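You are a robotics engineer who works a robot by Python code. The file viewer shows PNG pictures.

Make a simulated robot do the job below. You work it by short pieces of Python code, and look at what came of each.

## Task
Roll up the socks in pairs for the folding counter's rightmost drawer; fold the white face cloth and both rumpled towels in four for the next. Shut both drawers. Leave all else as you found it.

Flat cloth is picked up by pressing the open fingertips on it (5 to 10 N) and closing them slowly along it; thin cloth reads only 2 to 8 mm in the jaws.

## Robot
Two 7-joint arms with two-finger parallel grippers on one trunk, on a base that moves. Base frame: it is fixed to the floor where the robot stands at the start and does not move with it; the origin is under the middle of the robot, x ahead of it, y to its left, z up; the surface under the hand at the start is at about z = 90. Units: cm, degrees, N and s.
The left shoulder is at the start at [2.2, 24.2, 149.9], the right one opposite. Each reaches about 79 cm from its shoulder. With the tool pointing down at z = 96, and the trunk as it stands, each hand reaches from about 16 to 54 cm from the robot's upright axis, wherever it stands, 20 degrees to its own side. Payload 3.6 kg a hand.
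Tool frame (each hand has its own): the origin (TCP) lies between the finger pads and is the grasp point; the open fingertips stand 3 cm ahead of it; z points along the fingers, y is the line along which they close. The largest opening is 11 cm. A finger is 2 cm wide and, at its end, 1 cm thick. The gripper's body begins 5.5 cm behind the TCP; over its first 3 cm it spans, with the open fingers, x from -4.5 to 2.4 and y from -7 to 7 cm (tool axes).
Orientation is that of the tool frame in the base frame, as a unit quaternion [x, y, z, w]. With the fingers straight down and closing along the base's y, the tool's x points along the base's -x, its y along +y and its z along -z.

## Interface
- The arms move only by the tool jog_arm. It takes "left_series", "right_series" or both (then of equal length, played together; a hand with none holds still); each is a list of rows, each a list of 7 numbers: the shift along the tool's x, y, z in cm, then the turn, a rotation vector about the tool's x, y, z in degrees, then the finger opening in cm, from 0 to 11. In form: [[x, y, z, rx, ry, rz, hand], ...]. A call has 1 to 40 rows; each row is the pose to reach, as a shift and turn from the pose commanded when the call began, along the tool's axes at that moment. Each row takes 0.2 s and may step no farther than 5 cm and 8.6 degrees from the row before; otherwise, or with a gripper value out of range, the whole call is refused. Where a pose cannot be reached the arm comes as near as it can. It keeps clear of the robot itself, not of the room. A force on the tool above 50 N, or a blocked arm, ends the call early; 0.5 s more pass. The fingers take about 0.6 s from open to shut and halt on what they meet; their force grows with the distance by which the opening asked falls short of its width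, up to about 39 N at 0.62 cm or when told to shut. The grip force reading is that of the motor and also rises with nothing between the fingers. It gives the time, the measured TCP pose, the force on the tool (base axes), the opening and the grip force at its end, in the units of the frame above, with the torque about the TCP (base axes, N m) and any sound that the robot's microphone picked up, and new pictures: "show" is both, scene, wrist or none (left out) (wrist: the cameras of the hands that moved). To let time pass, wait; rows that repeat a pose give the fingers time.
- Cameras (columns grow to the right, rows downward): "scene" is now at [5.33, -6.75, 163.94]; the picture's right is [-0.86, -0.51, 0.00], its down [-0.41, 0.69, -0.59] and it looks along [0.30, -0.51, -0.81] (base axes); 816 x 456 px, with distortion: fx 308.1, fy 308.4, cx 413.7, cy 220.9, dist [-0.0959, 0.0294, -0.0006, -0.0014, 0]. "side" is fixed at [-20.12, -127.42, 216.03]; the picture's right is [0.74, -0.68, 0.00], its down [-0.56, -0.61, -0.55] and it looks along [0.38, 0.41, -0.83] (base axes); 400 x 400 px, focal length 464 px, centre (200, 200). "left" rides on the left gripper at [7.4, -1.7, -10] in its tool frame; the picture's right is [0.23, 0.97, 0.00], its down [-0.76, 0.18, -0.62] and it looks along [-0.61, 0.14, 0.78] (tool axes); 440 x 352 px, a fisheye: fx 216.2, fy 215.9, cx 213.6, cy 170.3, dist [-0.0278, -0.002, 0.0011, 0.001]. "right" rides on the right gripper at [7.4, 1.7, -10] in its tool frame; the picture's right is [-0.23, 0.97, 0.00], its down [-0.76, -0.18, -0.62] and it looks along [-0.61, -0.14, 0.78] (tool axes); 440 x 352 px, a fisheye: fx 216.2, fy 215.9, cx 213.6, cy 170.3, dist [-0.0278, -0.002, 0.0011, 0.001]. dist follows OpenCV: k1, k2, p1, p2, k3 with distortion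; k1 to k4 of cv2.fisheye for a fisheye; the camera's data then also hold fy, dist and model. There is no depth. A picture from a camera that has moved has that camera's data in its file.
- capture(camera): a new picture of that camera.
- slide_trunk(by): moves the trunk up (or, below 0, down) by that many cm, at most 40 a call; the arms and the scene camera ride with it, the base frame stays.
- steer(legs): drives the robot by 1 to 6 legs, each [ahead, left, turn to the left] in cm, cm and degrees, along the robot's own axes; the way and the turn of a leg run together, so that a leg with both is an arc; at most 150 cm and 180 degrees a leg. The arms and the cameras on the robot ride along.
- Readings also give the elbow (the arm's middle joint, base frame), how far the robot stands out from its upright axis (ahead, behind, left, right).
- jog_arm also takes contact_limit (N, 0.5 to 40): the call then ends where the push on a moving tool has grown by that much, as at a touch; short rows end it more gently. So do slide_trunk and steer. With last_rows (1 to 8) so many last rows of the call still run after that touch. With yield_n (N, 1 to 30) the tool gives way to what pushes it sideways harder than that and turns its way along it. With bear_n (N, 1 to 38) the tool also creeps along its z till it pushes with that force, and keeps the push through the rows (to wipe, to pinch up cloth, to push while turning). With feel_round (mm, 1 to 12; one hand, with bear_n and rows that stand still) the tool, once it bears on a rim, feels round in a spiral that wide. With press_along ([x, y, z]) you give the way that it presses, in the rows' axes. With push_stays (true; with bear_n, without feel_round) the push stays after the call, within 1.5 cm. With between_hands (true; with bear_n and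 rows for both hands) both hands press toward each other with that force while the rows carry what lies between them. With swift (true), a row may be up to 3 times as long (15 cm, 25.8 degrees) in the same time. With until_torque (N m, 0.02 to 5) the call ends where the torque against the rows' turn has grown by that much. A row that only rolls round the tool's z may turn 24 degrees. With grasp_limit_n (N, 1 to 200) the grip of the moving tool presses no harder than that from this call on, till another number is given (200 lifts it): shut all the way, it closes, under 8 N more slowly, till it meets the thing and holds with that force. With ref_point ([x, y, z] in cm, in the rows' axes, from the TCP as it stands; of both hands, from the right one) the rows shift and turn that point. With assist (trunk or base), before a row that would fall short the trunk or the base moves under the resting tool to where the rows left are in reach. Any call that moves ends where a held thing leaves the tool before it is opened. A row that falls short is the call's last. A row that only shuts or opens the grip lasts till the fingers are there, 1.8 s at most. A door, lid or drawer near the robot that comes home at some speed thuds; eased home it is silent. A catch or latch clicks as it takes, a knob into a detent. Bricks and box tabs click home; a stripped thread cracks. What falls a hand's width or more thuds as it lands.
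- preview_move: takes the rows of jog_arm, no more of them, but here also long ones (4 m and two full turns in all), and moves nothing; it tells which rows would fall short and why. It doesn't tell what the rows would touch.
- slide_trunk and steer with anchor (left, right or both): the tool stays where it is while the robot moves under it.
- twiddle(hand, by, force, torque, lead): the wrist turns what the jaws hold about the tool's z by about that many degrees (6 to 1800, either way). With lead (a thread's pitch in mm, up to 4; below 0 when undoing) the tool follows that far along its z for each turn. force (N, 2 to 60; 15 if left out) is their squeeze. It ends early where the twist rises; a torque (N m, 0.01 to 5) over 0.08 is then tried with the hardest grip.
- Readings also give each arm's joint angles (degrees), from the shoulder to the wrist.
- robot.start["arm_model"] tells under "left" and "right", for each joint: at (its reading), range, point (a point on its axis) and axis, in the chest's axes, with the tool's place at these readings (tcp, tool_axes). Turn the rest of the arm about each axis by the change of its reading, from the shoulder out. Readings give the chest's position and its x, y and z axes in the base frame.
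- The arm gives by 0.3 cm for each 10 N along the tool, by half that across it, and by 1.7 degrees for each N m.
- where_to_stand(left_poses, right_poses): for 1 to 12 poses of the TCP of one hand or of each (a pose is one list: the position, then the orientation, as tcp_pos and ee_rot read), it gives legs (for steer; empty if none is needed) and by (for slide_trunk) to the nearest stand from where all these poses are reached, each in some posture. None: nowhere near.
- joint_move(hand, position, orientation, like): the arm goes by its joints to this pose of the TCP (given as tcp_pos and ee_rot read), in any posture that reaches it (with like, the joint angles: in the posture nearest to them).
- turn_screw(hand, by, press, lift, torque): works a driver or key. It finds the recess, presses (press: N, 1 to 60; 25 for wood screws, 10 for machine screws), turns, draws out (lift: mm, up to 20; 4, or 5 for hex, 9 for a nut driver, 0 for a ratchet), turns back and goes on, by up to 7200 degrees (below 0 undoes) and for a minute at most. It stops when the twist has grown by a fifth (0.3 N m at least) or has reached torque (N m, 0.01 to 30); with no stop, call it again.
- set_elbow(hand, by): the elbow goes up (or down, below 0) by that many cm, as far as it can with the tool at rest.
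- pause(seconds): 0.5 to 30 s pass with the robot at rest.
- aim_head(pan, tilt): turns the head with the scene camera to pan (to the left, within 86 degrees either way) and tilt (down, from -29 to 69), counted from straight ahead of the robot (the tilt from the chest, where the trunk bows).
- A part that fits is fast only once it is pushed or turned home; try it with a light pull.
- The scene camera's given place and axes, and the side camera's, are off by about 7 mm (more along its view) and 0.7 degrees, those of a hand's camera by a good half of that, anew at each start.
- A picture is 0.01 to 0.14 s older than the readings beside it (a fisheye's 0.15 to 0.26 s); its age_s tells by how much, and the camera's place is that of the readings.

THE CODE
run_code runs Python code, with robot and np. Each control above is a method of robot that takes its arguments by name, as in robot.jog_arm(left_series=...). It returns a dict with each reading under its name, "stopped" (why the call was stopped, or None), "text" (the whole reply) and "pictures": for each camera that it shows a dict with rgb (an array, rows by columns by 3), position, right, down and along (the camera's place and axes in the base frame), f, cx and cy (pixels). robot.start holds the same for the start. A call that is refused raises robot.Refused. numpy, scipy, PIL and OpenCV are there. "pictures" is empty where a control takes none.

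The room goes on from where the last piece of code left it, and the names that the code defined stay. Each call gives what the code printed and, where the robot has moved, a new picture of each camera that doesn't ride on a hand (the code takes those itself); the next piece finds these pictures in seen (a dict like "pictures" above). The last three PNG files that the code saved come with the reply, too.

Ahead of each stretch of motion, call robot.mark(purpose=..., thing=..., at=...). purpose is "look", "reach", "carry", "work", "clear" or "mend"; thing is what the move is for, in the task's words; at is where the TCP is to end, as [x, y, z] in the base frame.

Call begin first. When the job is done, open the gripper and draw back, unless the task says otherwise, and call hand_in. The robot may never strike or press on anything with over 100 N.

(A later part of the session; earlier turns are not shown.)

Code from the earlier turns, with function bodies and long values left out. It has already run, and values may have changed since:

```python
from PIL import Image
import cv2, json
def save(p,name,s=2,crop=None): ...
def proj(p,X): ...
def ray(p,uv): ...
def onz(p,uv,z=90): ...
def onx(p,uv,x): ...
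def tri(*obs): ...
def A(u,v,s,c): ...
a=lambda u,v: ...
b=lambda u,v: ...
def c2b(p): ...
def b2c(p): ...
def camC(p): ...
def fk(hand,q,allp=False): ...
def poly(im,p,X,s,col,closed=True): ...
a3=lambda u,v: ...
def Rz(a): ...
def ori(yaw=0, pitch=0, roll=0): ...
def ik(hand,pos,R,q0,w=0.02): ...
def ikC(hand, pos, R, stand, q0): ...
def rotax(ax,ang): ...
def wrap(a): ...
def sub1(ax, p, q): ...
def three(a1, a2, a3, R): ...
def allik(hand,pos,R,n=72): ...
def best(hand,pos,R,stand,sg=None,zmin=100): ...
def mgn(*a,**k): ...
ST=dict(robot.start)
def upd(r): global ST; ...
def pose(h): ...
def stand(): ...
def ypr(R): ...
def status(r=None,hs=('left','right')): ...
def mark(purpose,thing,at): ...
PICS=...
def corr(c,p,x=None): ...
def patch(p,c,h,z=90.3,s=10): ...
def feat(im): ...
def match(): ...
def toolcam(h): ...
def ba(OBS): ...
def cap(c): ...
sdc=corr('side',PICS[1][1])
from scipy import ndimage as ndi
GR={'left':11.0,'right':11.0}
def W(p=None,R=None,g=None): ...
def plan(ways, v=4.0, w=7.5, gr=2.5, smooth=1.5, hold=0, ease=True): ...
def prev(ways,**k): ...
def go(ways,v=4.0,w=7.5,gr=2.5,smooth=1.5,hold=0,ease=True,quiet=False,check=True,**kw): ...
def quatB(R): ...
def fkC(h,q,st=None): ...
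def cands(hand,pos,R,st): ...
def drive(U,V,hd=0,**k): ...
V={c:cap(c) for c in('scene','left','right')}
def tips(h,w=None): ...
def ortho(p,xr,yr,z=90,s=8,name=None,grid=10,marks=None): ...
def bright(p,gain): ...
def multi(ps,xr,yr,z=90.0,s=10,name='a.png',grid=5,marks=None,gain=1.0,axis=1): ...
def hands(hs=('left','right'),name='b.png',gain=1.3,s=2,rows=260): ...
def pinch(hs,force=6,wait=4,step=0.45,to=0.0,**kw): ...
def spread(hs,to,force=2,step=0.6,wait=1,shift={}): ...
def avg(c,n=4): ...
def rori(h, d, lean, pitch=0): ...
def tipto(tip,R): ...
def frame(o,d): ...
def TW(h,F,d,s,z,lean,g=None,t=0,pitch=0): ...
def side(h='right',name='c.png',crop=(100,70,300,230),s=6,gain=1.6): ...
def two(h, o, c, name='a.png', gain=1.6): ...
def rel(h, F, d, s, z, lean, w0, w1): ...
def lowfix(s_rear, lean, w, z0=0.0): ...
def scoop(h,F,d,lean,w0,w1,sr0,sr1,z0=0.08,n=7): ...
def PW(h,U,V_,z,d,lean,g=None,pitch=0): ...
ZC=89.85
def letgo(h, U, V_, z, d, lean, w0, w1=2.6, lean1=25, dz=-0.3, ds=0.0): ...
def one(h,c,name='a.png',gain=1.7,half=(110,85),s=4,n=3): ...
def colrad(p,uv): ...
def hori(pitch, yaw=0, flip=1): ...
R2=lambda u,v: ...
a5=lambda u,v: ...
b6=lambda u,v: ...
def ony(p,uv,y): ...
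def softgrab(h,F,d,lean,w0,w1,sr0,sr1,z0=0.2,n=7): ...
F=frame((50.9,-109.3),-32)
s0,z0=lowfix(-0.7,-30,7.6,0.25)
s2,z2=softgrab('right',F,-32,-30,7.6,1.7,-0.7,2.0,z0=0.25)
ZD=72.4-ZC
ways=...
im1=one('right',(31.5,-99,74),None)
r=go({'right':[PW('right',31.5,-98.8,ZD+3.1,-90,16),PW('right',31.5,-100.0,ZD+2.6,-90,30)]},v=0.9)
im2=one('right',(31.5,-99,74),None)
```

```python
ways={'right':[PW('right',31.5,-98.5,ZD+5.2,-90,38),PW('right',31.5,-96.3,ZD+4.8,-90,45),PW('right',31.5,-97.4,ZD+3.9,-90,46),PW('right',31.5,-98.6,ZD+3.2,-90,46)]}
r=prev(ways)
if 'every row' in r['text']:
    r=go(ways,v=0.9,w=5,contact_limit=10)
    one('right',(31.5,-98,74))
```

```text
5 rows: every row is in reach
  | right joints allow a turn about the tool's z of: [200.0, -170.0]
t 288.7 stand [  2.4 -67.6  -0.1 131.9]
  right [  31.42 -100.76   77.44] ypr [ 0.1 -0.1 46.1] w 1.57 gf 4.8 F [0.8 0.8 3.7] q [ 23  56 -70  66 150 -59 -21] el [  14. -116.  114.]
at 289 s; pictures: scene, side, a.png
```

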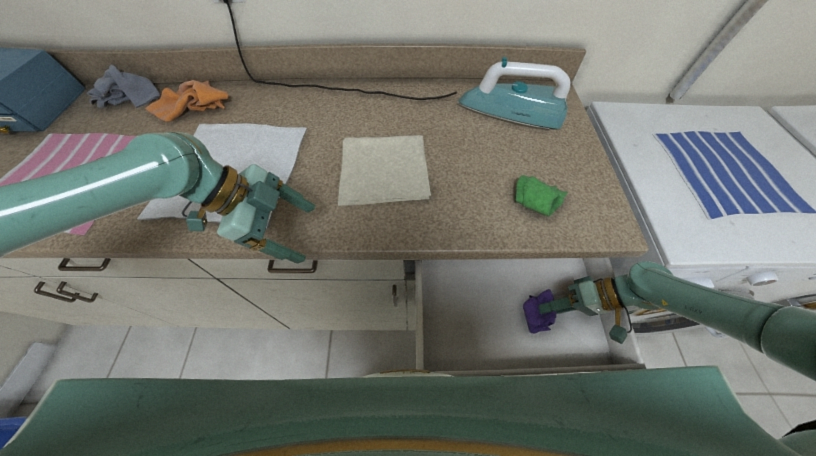

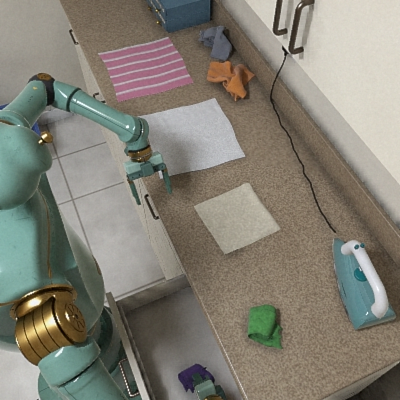

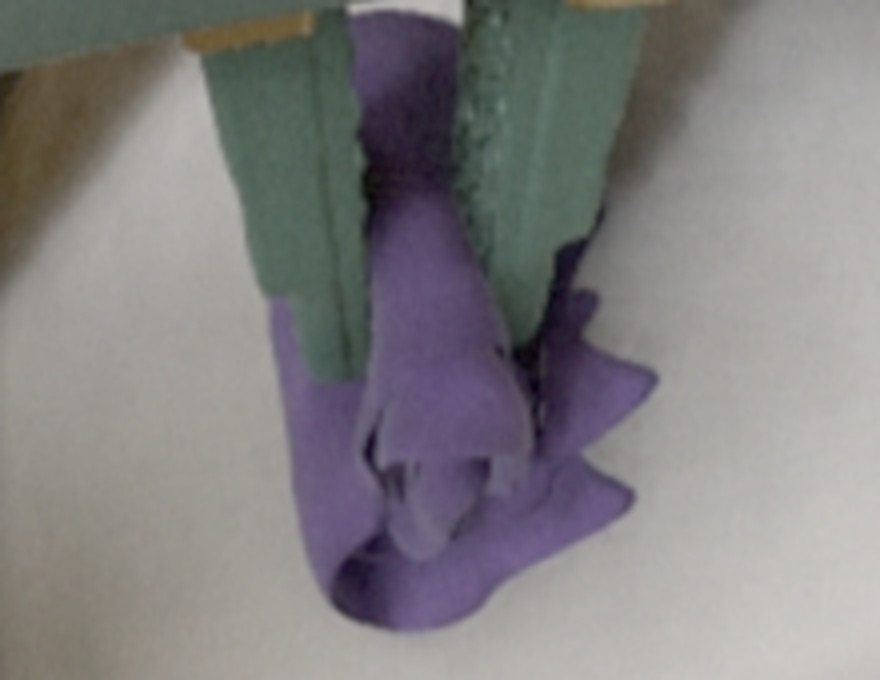

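```python
mark('clear','purple socks',(31.5,-98,95))
F,s_,z_=letgo('right',31.5,-98.6,ZD+3.2,-90,46,1.57,w1=4.8,lean1=22,dz=-0.3,ds=0.3)
r=go({'right':[TW('right',F,-90,s_+1.0,z_+3.6,18),PW('right',31,-99,ZD+11,-88,0,6.5)]},v=1.5)
one('right',(31.5,-99,74))
multi([V['right'],cap('scene')],(20,44),(-112,-88),75,22,'b.png',gain=1.5)
```

```text
| right joints allow a turn about the tool's z of: [90.0, -250.0]
t 293.1 stand [  2.4 -67.6  -0.1 131.9]
  right [ 30.79 -99.14  85.93] ypr [2.3 0.2 0. ] w 6.38 gf 0.0 F [-0.2 -0.1  0. ] q [ 46  66 -91 115  70 -71  77] el [  17. -119.  121.]
at 293 s; pictures: scene, side, a.png, b.png
```

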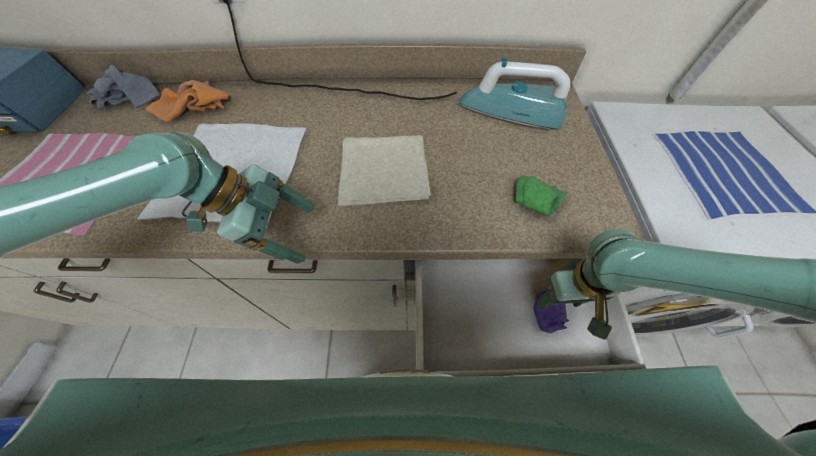

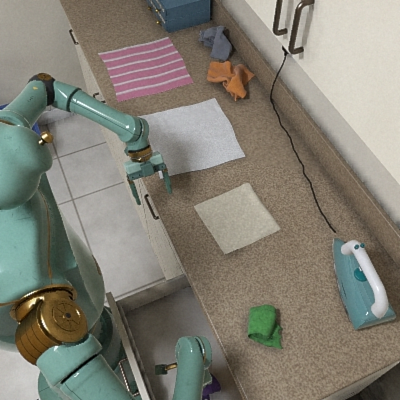

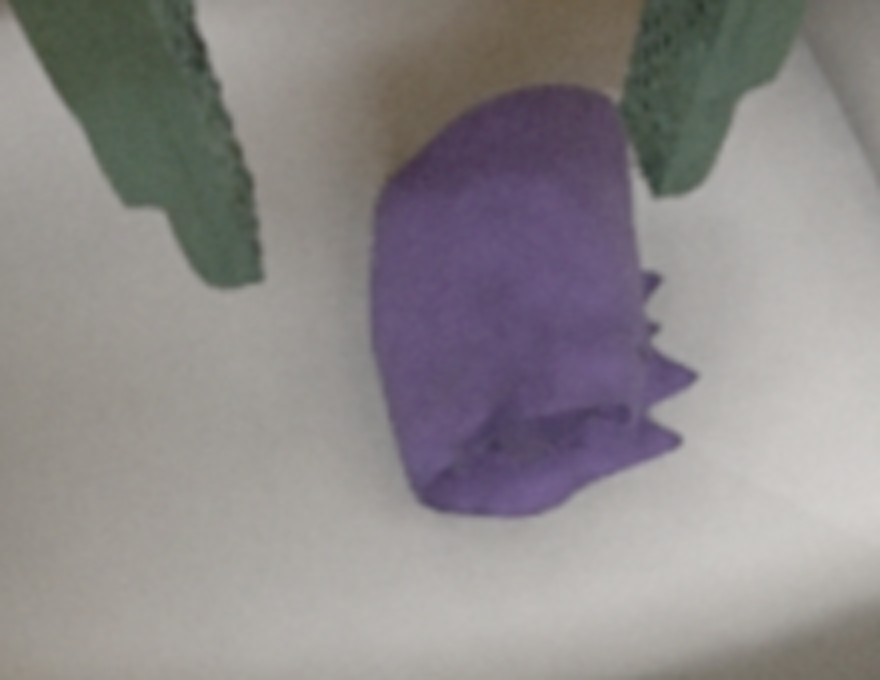

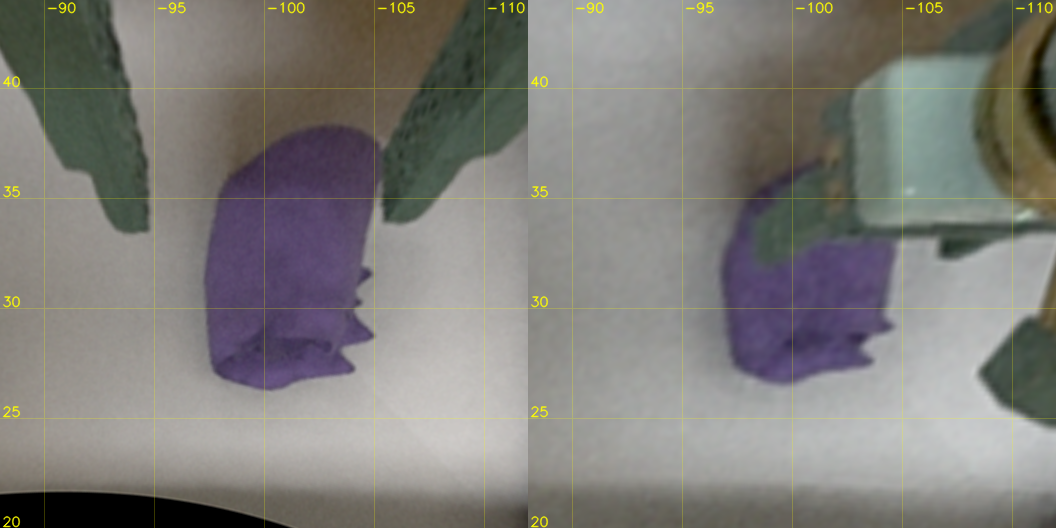

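```python
F=frame((48.8,-94.9),-36)
s0,z0=lowfix(-0.7,-30,7.4,0.25)
ways={'right':[PW('right',31.5,-98,6,-80,-5,7.4),PW('right',43,-94,9,-50,-22),TW('right',F,-36,s0-1.2,z0+3.6,-30,7.4)]}
r=prev(ways)
if 'every row' in r['text']:
    mark('reach','green socks',tipto(F(s0,z0),rori('right',-36,-30)))
    r=go(ways,v=3.2)
    one('right',F(3,2))
    multi([V['right'],cap('scene')],(42,64),(-108,-86),92,22,'b.png',gain=1.5,marks=tips('right'))
```

```text
12 rows: every row is in reach
  | right joints allow a turn about the tool's z of: [130.0, -230.0]
t 296.2 stand [  2.4 -67.6  -0.1 131.9]
  right [ 48.78 -94.82  98.59] ypr [ 53.9  -0.1 -29.7] w 7.48 gf 0.0 F [-0.7  0.3 -0.1] q [  67   50  -89  112   70 -103   46] el [  26. -113.  122.]
at 296 s; pictures: scene, side, a.png, b.png
```

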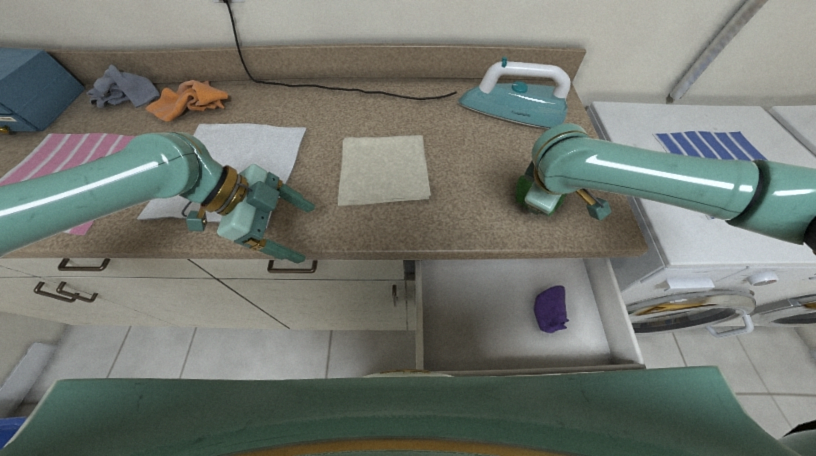

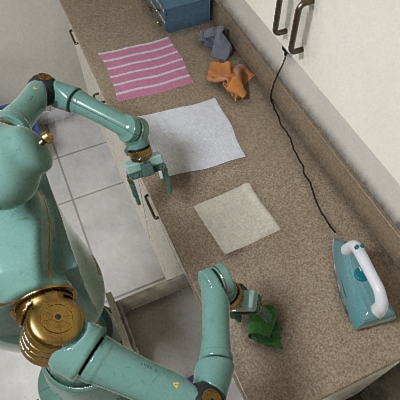

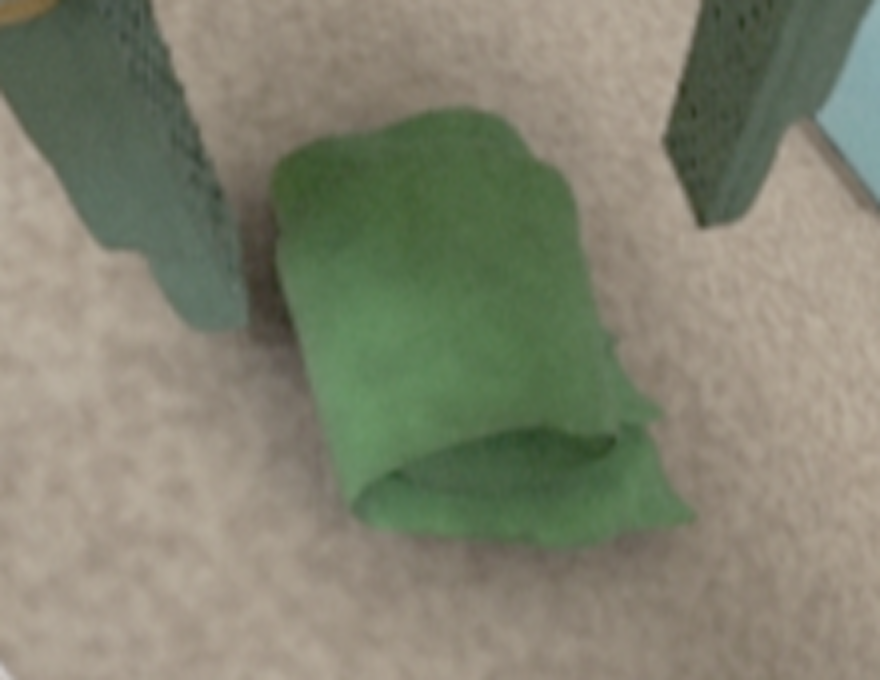

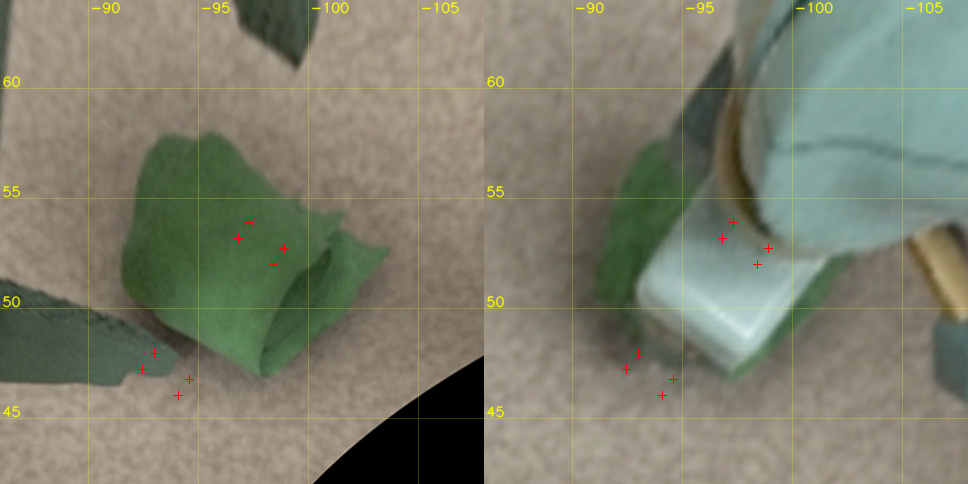

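```python
F=frame((48.8,-94.7),-36)
s0,z0=lowfix(-0.7,-30,7.4,0.25)
r=go({'right':[TW('right',F,-36,s0,z0,-30,7.4)]},v=1.3,quiet=True)
s2,z2=softgrab('right',F,-36,-30,7.4,1.6,-0.7,2.0,z0=0.25)
mark('carry','green socks',(31.5,-82.7,77.5))
r=go({'right':[TW('right',F,-40,s2,z2+5,-20),PW('right',45,-92,11,-60,-5)]},v=2,quiet=True)
im1=one('right',(45,-92,98.5),None);status(None,['right'])
ways={'right':[PW('right',33,-86,8,-86,18),PW('right',31.5,-84.5,ZD+9,-90,32),PW('right',31.5,-81.3,ZD+6.3,-90,42),PW('right',31.5,-78,ZD+4.7,-90,45)]}
r=prev(ways)
if 'every row' in r['text'] and ST['right_gripper_force']>1.5:
    r=go(ways,v=2.2)
    im1=np.concatenate([im1,one('right',(31.5,-79,74.5),None)],1)
Image.fromarray(im1).save('a.png')
```

```text
| right joints allow a turn about the tool's z of: [200.0, -230.0]
t 300.6 stand [  2.4 -67.6  -0.1 131.9]
  right [ 49.85 -95.39  93.77] ypr [ 54.3  -0.1 -30.4] w 1.51 gf 8.8 F [-0.5 -0.4  5. ] q [ 62  47 -90 104  61 -94  42] el [  26. -112.  120.]
t 303.3 stand [  2.4 -67.6  -0.1 132. ]
  right [ 44.87 -91.81 103.64] ypr [29.9 -0.  -4.8] w 1.46 gf 6.4 F [-0.4 -0.1 -0.5] q [  76   51  -86  111  106 -106   64] el [  27. -114.  126.]
13 rows: every row is in reach
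  | right joints allow a turn about the tool's z of: [200.0, -190.0]
t 307.7 stand [  2.4 -67.6  -0.1 132. ]
  right [ 31.39 -80.12  79.34] ypr [-0.  -0.4 45. ] w 1.43 gf 5.2 F [ 0.8 -0.7  0. ] q [ 29  45 -80  90 105 -33  21] el [  17. -112.  111.]
at 308 s; pictures: scene, side, a.png
```

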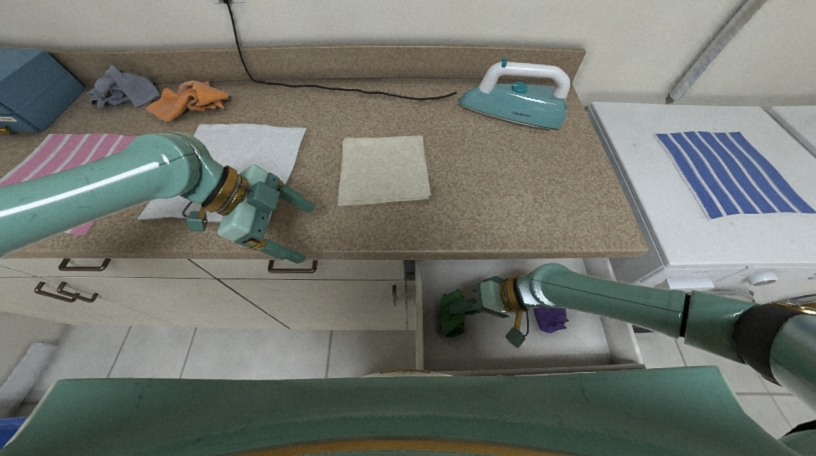

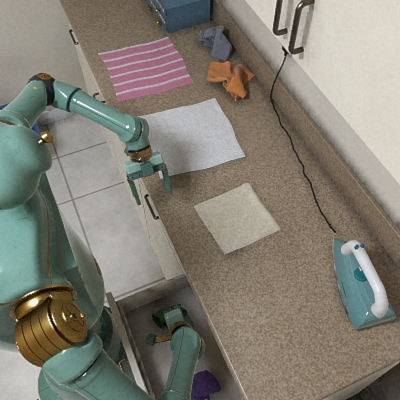

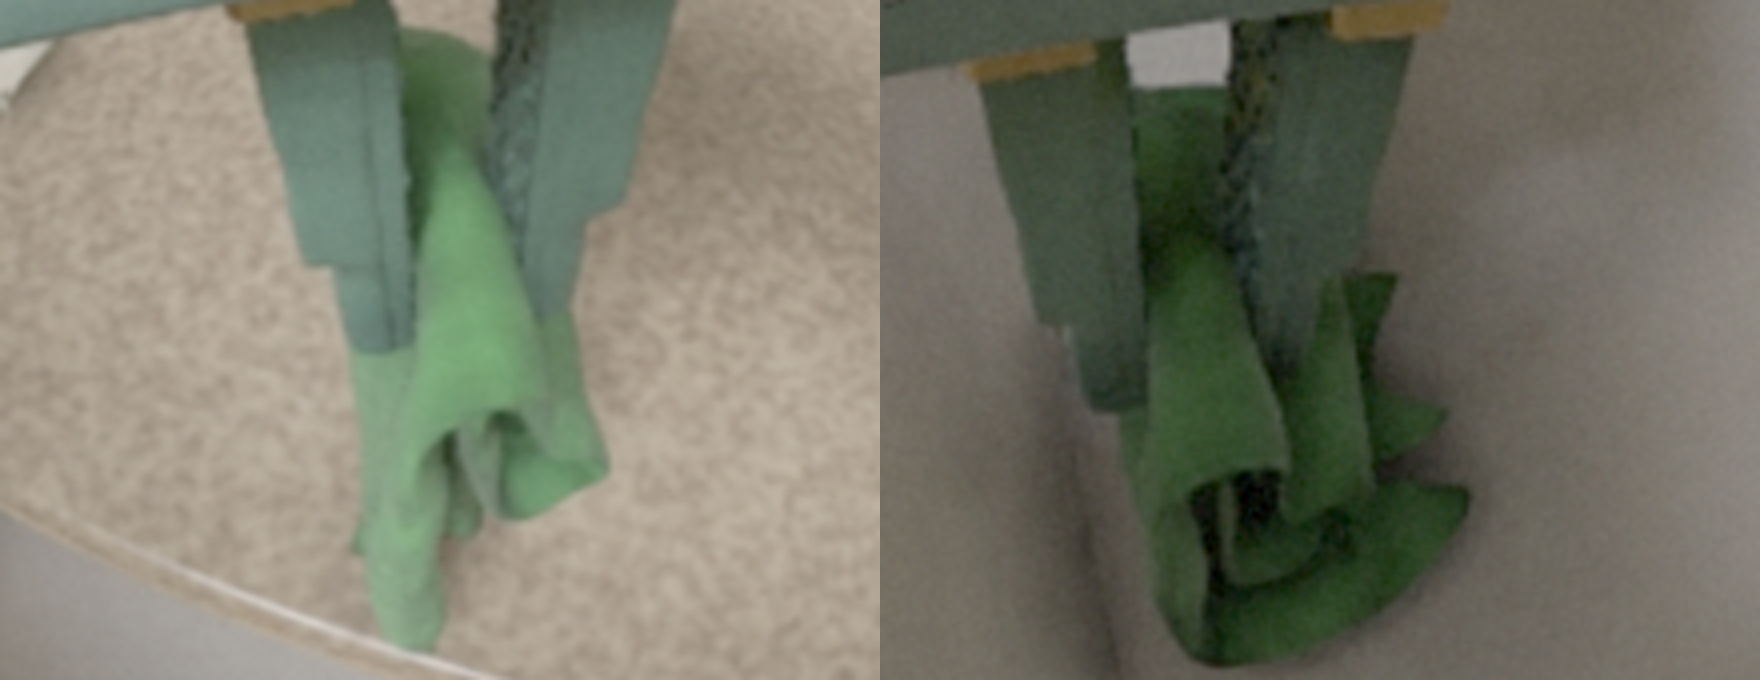

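```python
r=go({'right':[PW('right',31.4,-79.4,ZD+3.9,-90,46),PW('right',31.3,-80.7,ZD+3.2,-91,46)]},v=0.8,contact_limit=10)
im1=one('right',(31.5,-80,74.5),None,gain=2.2)
mark('clear','green socks',(31,-83,92))
F,s_,z_=letgo('right',31.3,-80.7,ZD+3.2,-91,46,1.45,w1=4.8,lean1=22,dz=-0.2,ds=0.0)
r=go({'right':[TW('right',F,-90,s_+0.8,z_+3.8,18),PW('right',30.5,-83,ZD+12,-86,0,5)]},v=1.5)
Image.fromarray(np.concatenate([im1,one('right',(31.5,-82,74.5),None,gain=2.2)],1)).save('a.png')
multi([V['right'],cap('scene')],(20,44),(-108,-72),75,22,'b.png',gain=1.8)
```

```text
| right joints allow a turn about the tool's z of: [200.0, -190.0]
t 309.6 stand [  2.4 -67.6  -0.1 131.9]
  right [ 31.28 -82.83  77.7 ] ypr [-1.   0.2 46.1] w 1.43 gf 5.7 F [ 0.8 -0.3  0.7] q [ 26  46 -76  86 115 -34   8] el [  16. -112.  110.]
  | right joints allow a turn about the tool's z of: [70.0, -290.0]
t 313.8 stand [  2.4 -67.6  -0.1 131.9]
  right [ 30.48 -82.92  87.45] ypr [ 4.3 -0.   0.2] w 5.07 gf 0.1 F [-0.3 -0.1  0.1] q [ 50  42 -94 118  73 -93 106] el [  25. -110.  115.]
at 314 s; pictures: scene, side, a.png, b.png
```

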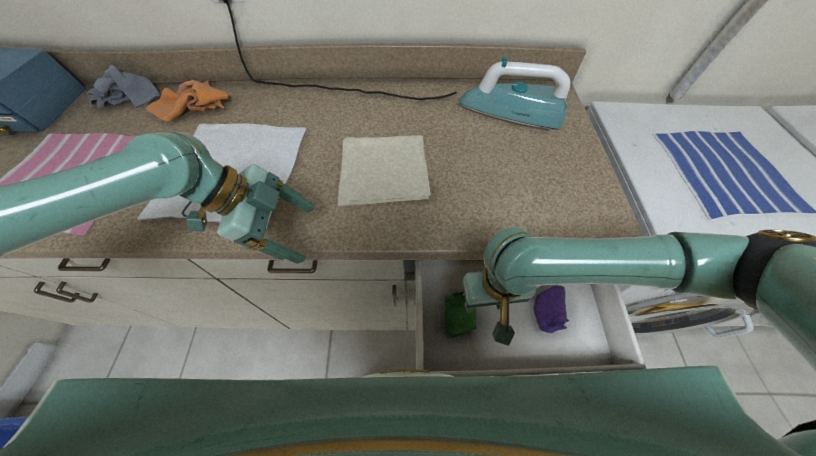

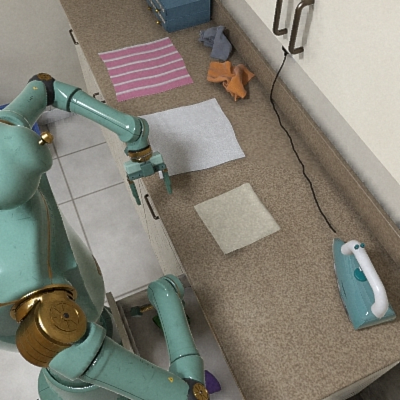

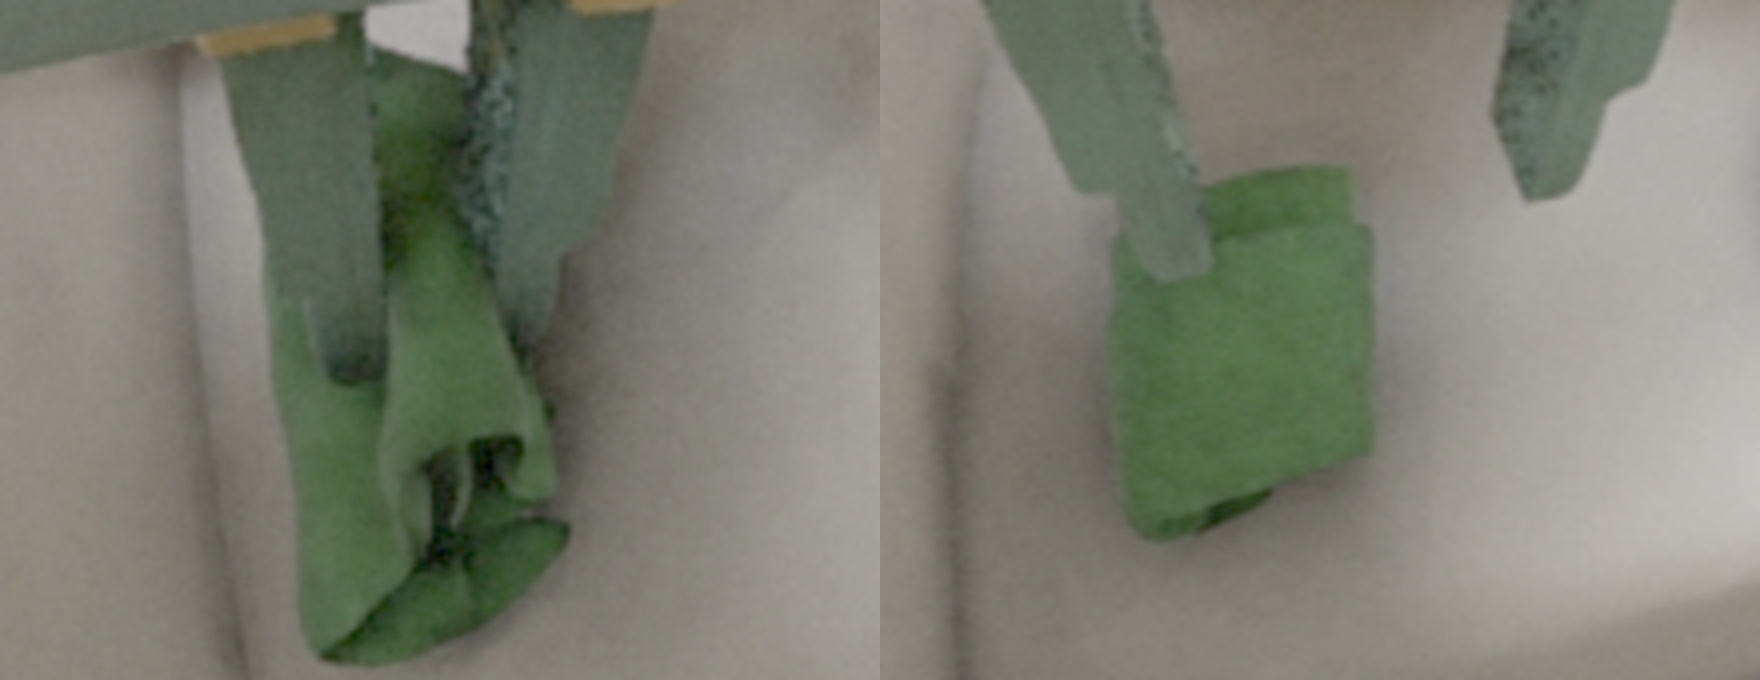

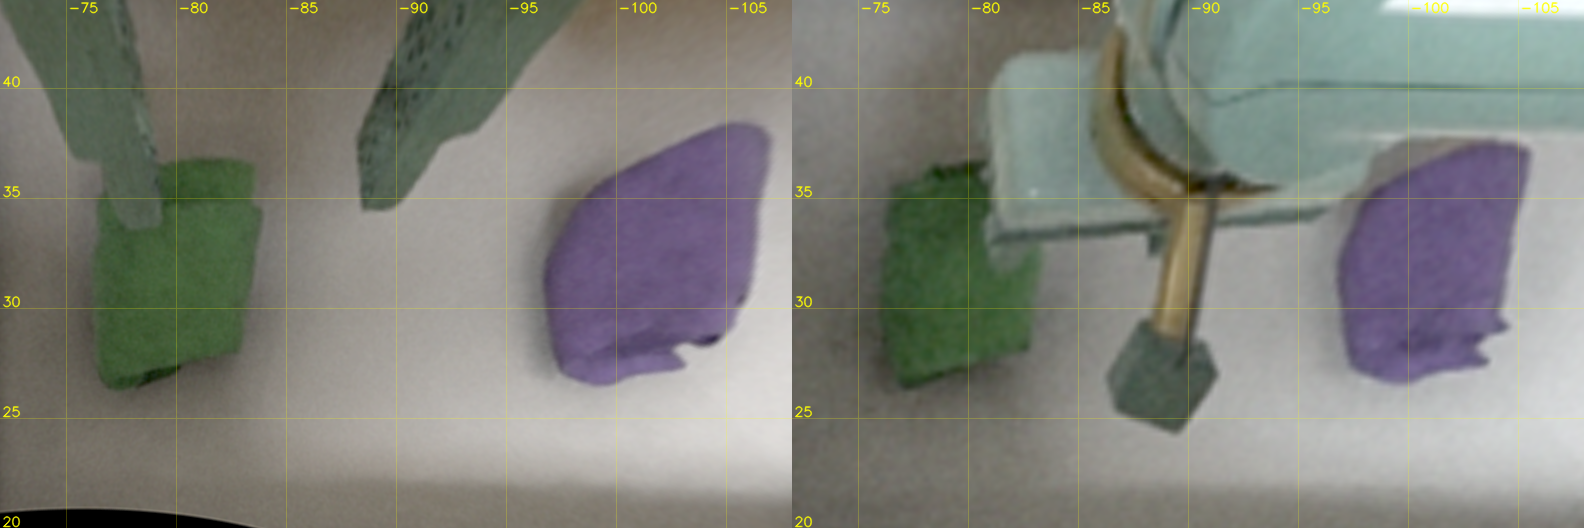

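```python
def TP(tip,R,g=None): return W(tipto(tip,R),R,g)
Rq=ori(0,60)
ways={'right':[TP((28,-92,88.5),ori(2,18),3),TP((21,-101,89),ori(0,44),1),TP((12,-102,88),ori(0,58),0),TP((12,-101.5,81),Rq,0),TP((14.5,-101.3,80),Rq,0)]}
r=prev(ways)
if 'every row' in r['text']:
    mark('reach','rightmost drawer',tipto((15.5,-101.3,80),Rq))
    r=go(ways,v=3)
    ways={'right':[TP((38.5,-101.7,80),Rq)]};r=prev(ways)
    mark('work','rightmost drawer',tipto((42,-101.8,80),Rq))
    r=go(ways,v=1.7)
    r=go({'right':[TP((43.2,-101.8,80),Rq)]},v=0.4,contact_limit=10,check=False)
    p,R=pose('right');print(p+3*R[:,2]);hands(rows=352)
```

```text
13 rows: every row is in reach
  | right joints allow a turn about the tool's z of: [0.0, -360.0]
t 317.2 stand [  2.4 -67.6  -0.1 131.9]
  right [  11.88 -101.36   81.45] ypr [-0.4 60.1  0.3] w 0.0 gf 30.3 F [-0.3 -0.2 -1. ] q [  -3   60 -102   99  -46 -100  172] el [   4. -117.  114.]
8 rows: every row is in reach
  | right joints allow a turn about the tool's z of: [230.0, -350.0]
t 320.9 stand [  2.4 -67.6  -0.1 131.8]
  right [  35.9  -101.61   81.49] ypr [-0.5 59.8  0.2] w 0.0 gf 30.5 F [-2.9 -0.  -2.6] q [ 25  60 -96  98 -37 -66 150] el [  13. -117.  115.]
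STOPPED: stopped in row 11 (right hand): the force on the tool changed by as much as was asked; the commanded pose now lies on the row's line, as far along as the tool got
  | right joints allow a turn about the tool's z of: [230.0, -350.0]
  | heard: thud
  | stopped in row 11 (right hand): the force on the tool changed by as much as was asked; the commanded pose now lies on the row's line, as far along as the tool got
t 323.8 stand [  2.4 -67.6  -0.1 132. ]
  right [  38.39 -101.69   81.45] ypr [ 0.3 59.8  0.1] w 0.0 gf 30.1 F [-4.8 -0.9 -0.3] q [ 29  58 -97  95 -36 -62 149] el [  14. -116.  115.]
[  40.99 -101.67   79.94]
at 324 s; pictures: scene, side, b.png
```

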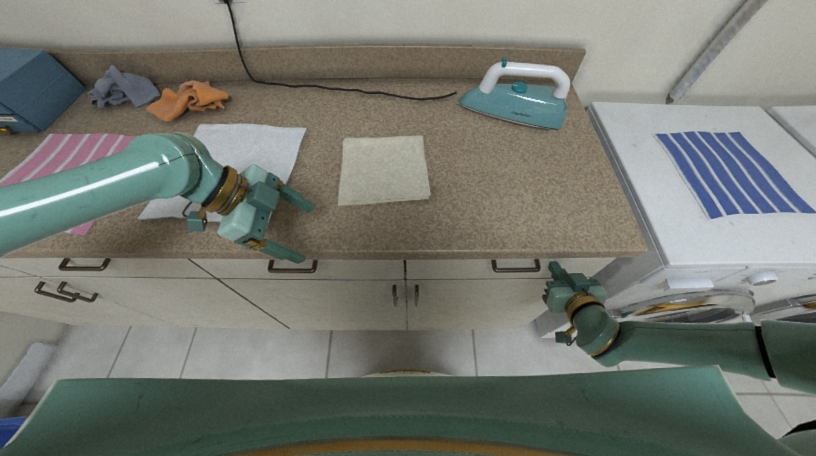

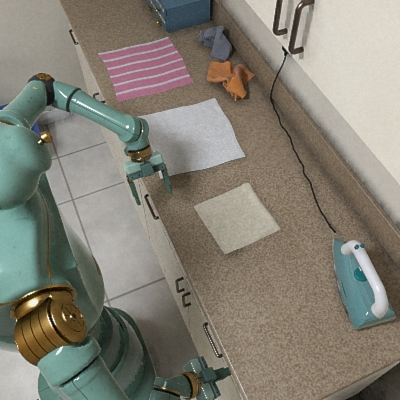

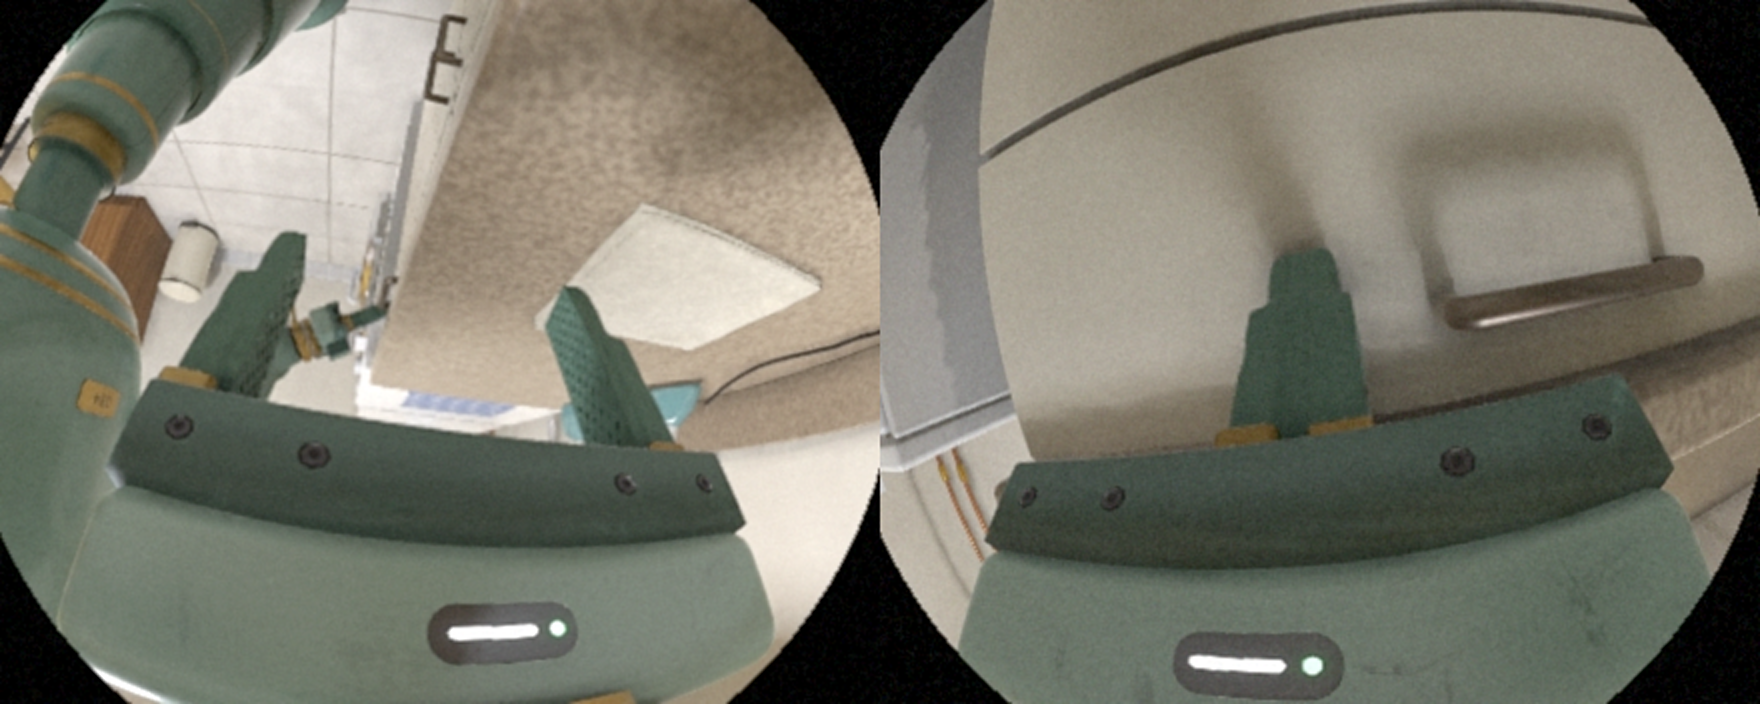

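```python
sdw=corr('side',PICS[5][1]);scw=corr('scene',PICS[4][1])
multi([sdw,sdc,scw],(42,84),(-46,-4),89.95,14,'a.png',gain=1.0)
def outline(p,xr,yr,test,z=89.95,s=10):
    im=ortho(p,xr,yr,z,s,grid=0).astype(float);f=cv2.GaussianBlur(im,(0,0),1.2)
    m=ndi.binary_fill_holes(ndi.binary_opening(test(f),iterations=2));lab,n=ndi.label(m);m=lab==(1+np.argmax(ndi.sum(m,lab,range(1,n+1))))
    c=max(cv2.findContours(m.astype(np.uint8),cv2.RETR_EXTERNAL,cv2.CHAIN_APPROX_NONE)[0],key=len)[:,0,:]
    P=np.c_[xr[1]-c[:,1]/s,yr[1]-c[:,0]/s]
    return P,m.sum()/s/s
def corners(P,ang=0):
    Q=P@Rz(ang)[:2,:2];return {k:P[np.argmax(Q@np.array(v))].round(2) for k,v in dict(NL=(-1,1),NR=(-1,-1),FR=(1,-1),FL=(1,1)).items()}
iswhite=lambda f:(f[...,2]-f[...,0]>-12)&(f[...,2]>120)&(np.abs(f[...,1]-f[...,0])<14)
for p in(sdw,sdc,scw):
    P,ar=outline(p,(42,84),(-46,-4),iswhite);print(ar,corners(P,-5))
```

```text
912.05 {'NL': array([48.7, -8.3]), 'NR': array([ 45.7, -38.3]), 'FR': array([ 75.5, -41.8]), 'FL': array([ 78.4, -11.9])}
816.53 {'NL': array([48.6, -8.4]), 'NR': array([ 45.7, -38.2]), 'FR': array([ 75.6, -41.7]), 'FL': array([ 78.4, -12. ])}
914.9399999999999 {'NL': array([48.6, -8.2]), 'NR': array([ 48.4, -38.6]), 'FR': array([ 75.8, -41.6]), 'FL': array([ 78.8, -11.7])}
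at 324 s; pictures: a.png
```

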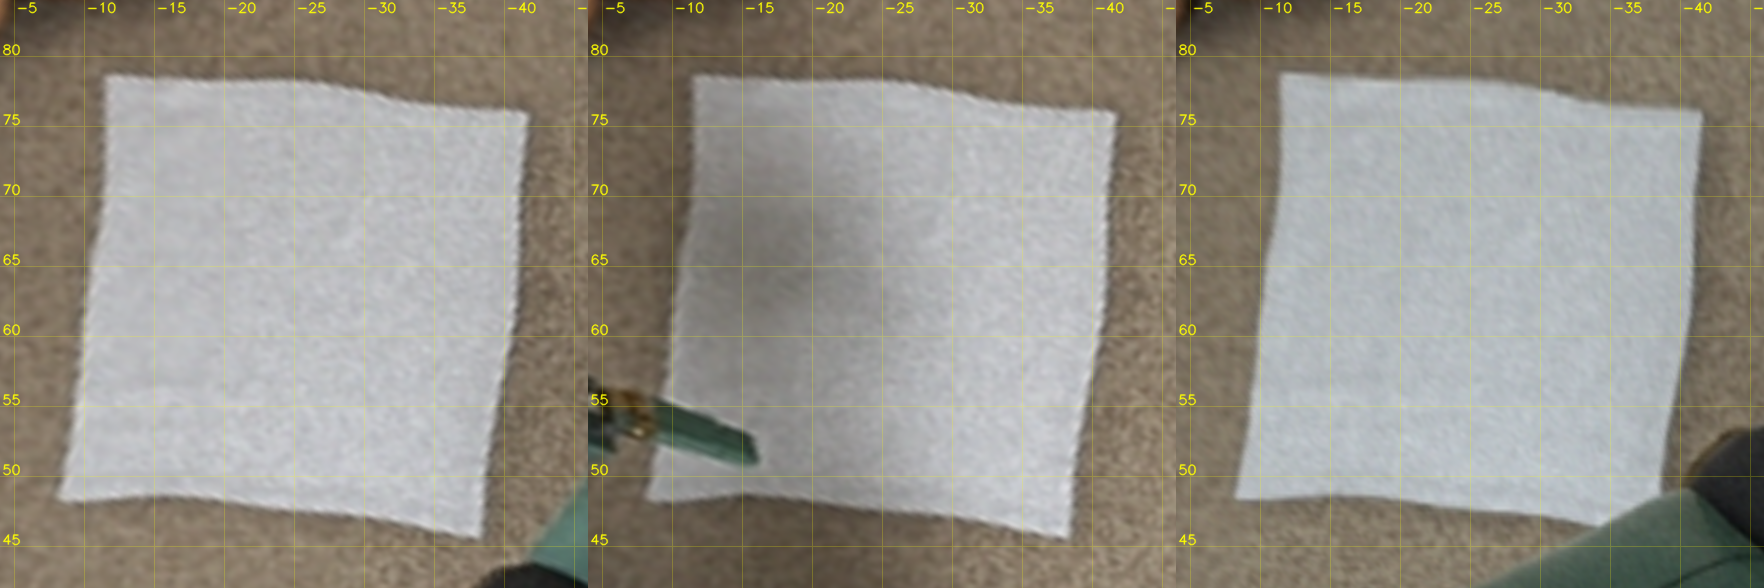

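```python
import inspect
print(stand(), pose('left'), pose('right'), GR)
```

```text
[  2.42 -67.6   -0.1  131.97] (array([ 39.59, -48.61, 101.02]), array([[ 0.01,  1.  , -0.  ],
       [ 0.82, -0.01, -0.57],
       [-0.57,  0.  , -0.82]])) (array([  38.39, -101.69,   81.45]), array([[-0.5 , -0.01,  0.86],
       [-0.  ,  1.  ,  0.01],
       [-0.86,  0.  , -0.5 ]])) {'left': 9.0, 'right': 0.0}
at 324 s; pictures: none, as the robot has not moved
```

```python
ps=cap('scene'); pd=cap('side')
save(ps,'a.png',2); save(pd,'b.png',3)
```

```text
at 324 s; pictures: a.png, b.png
```

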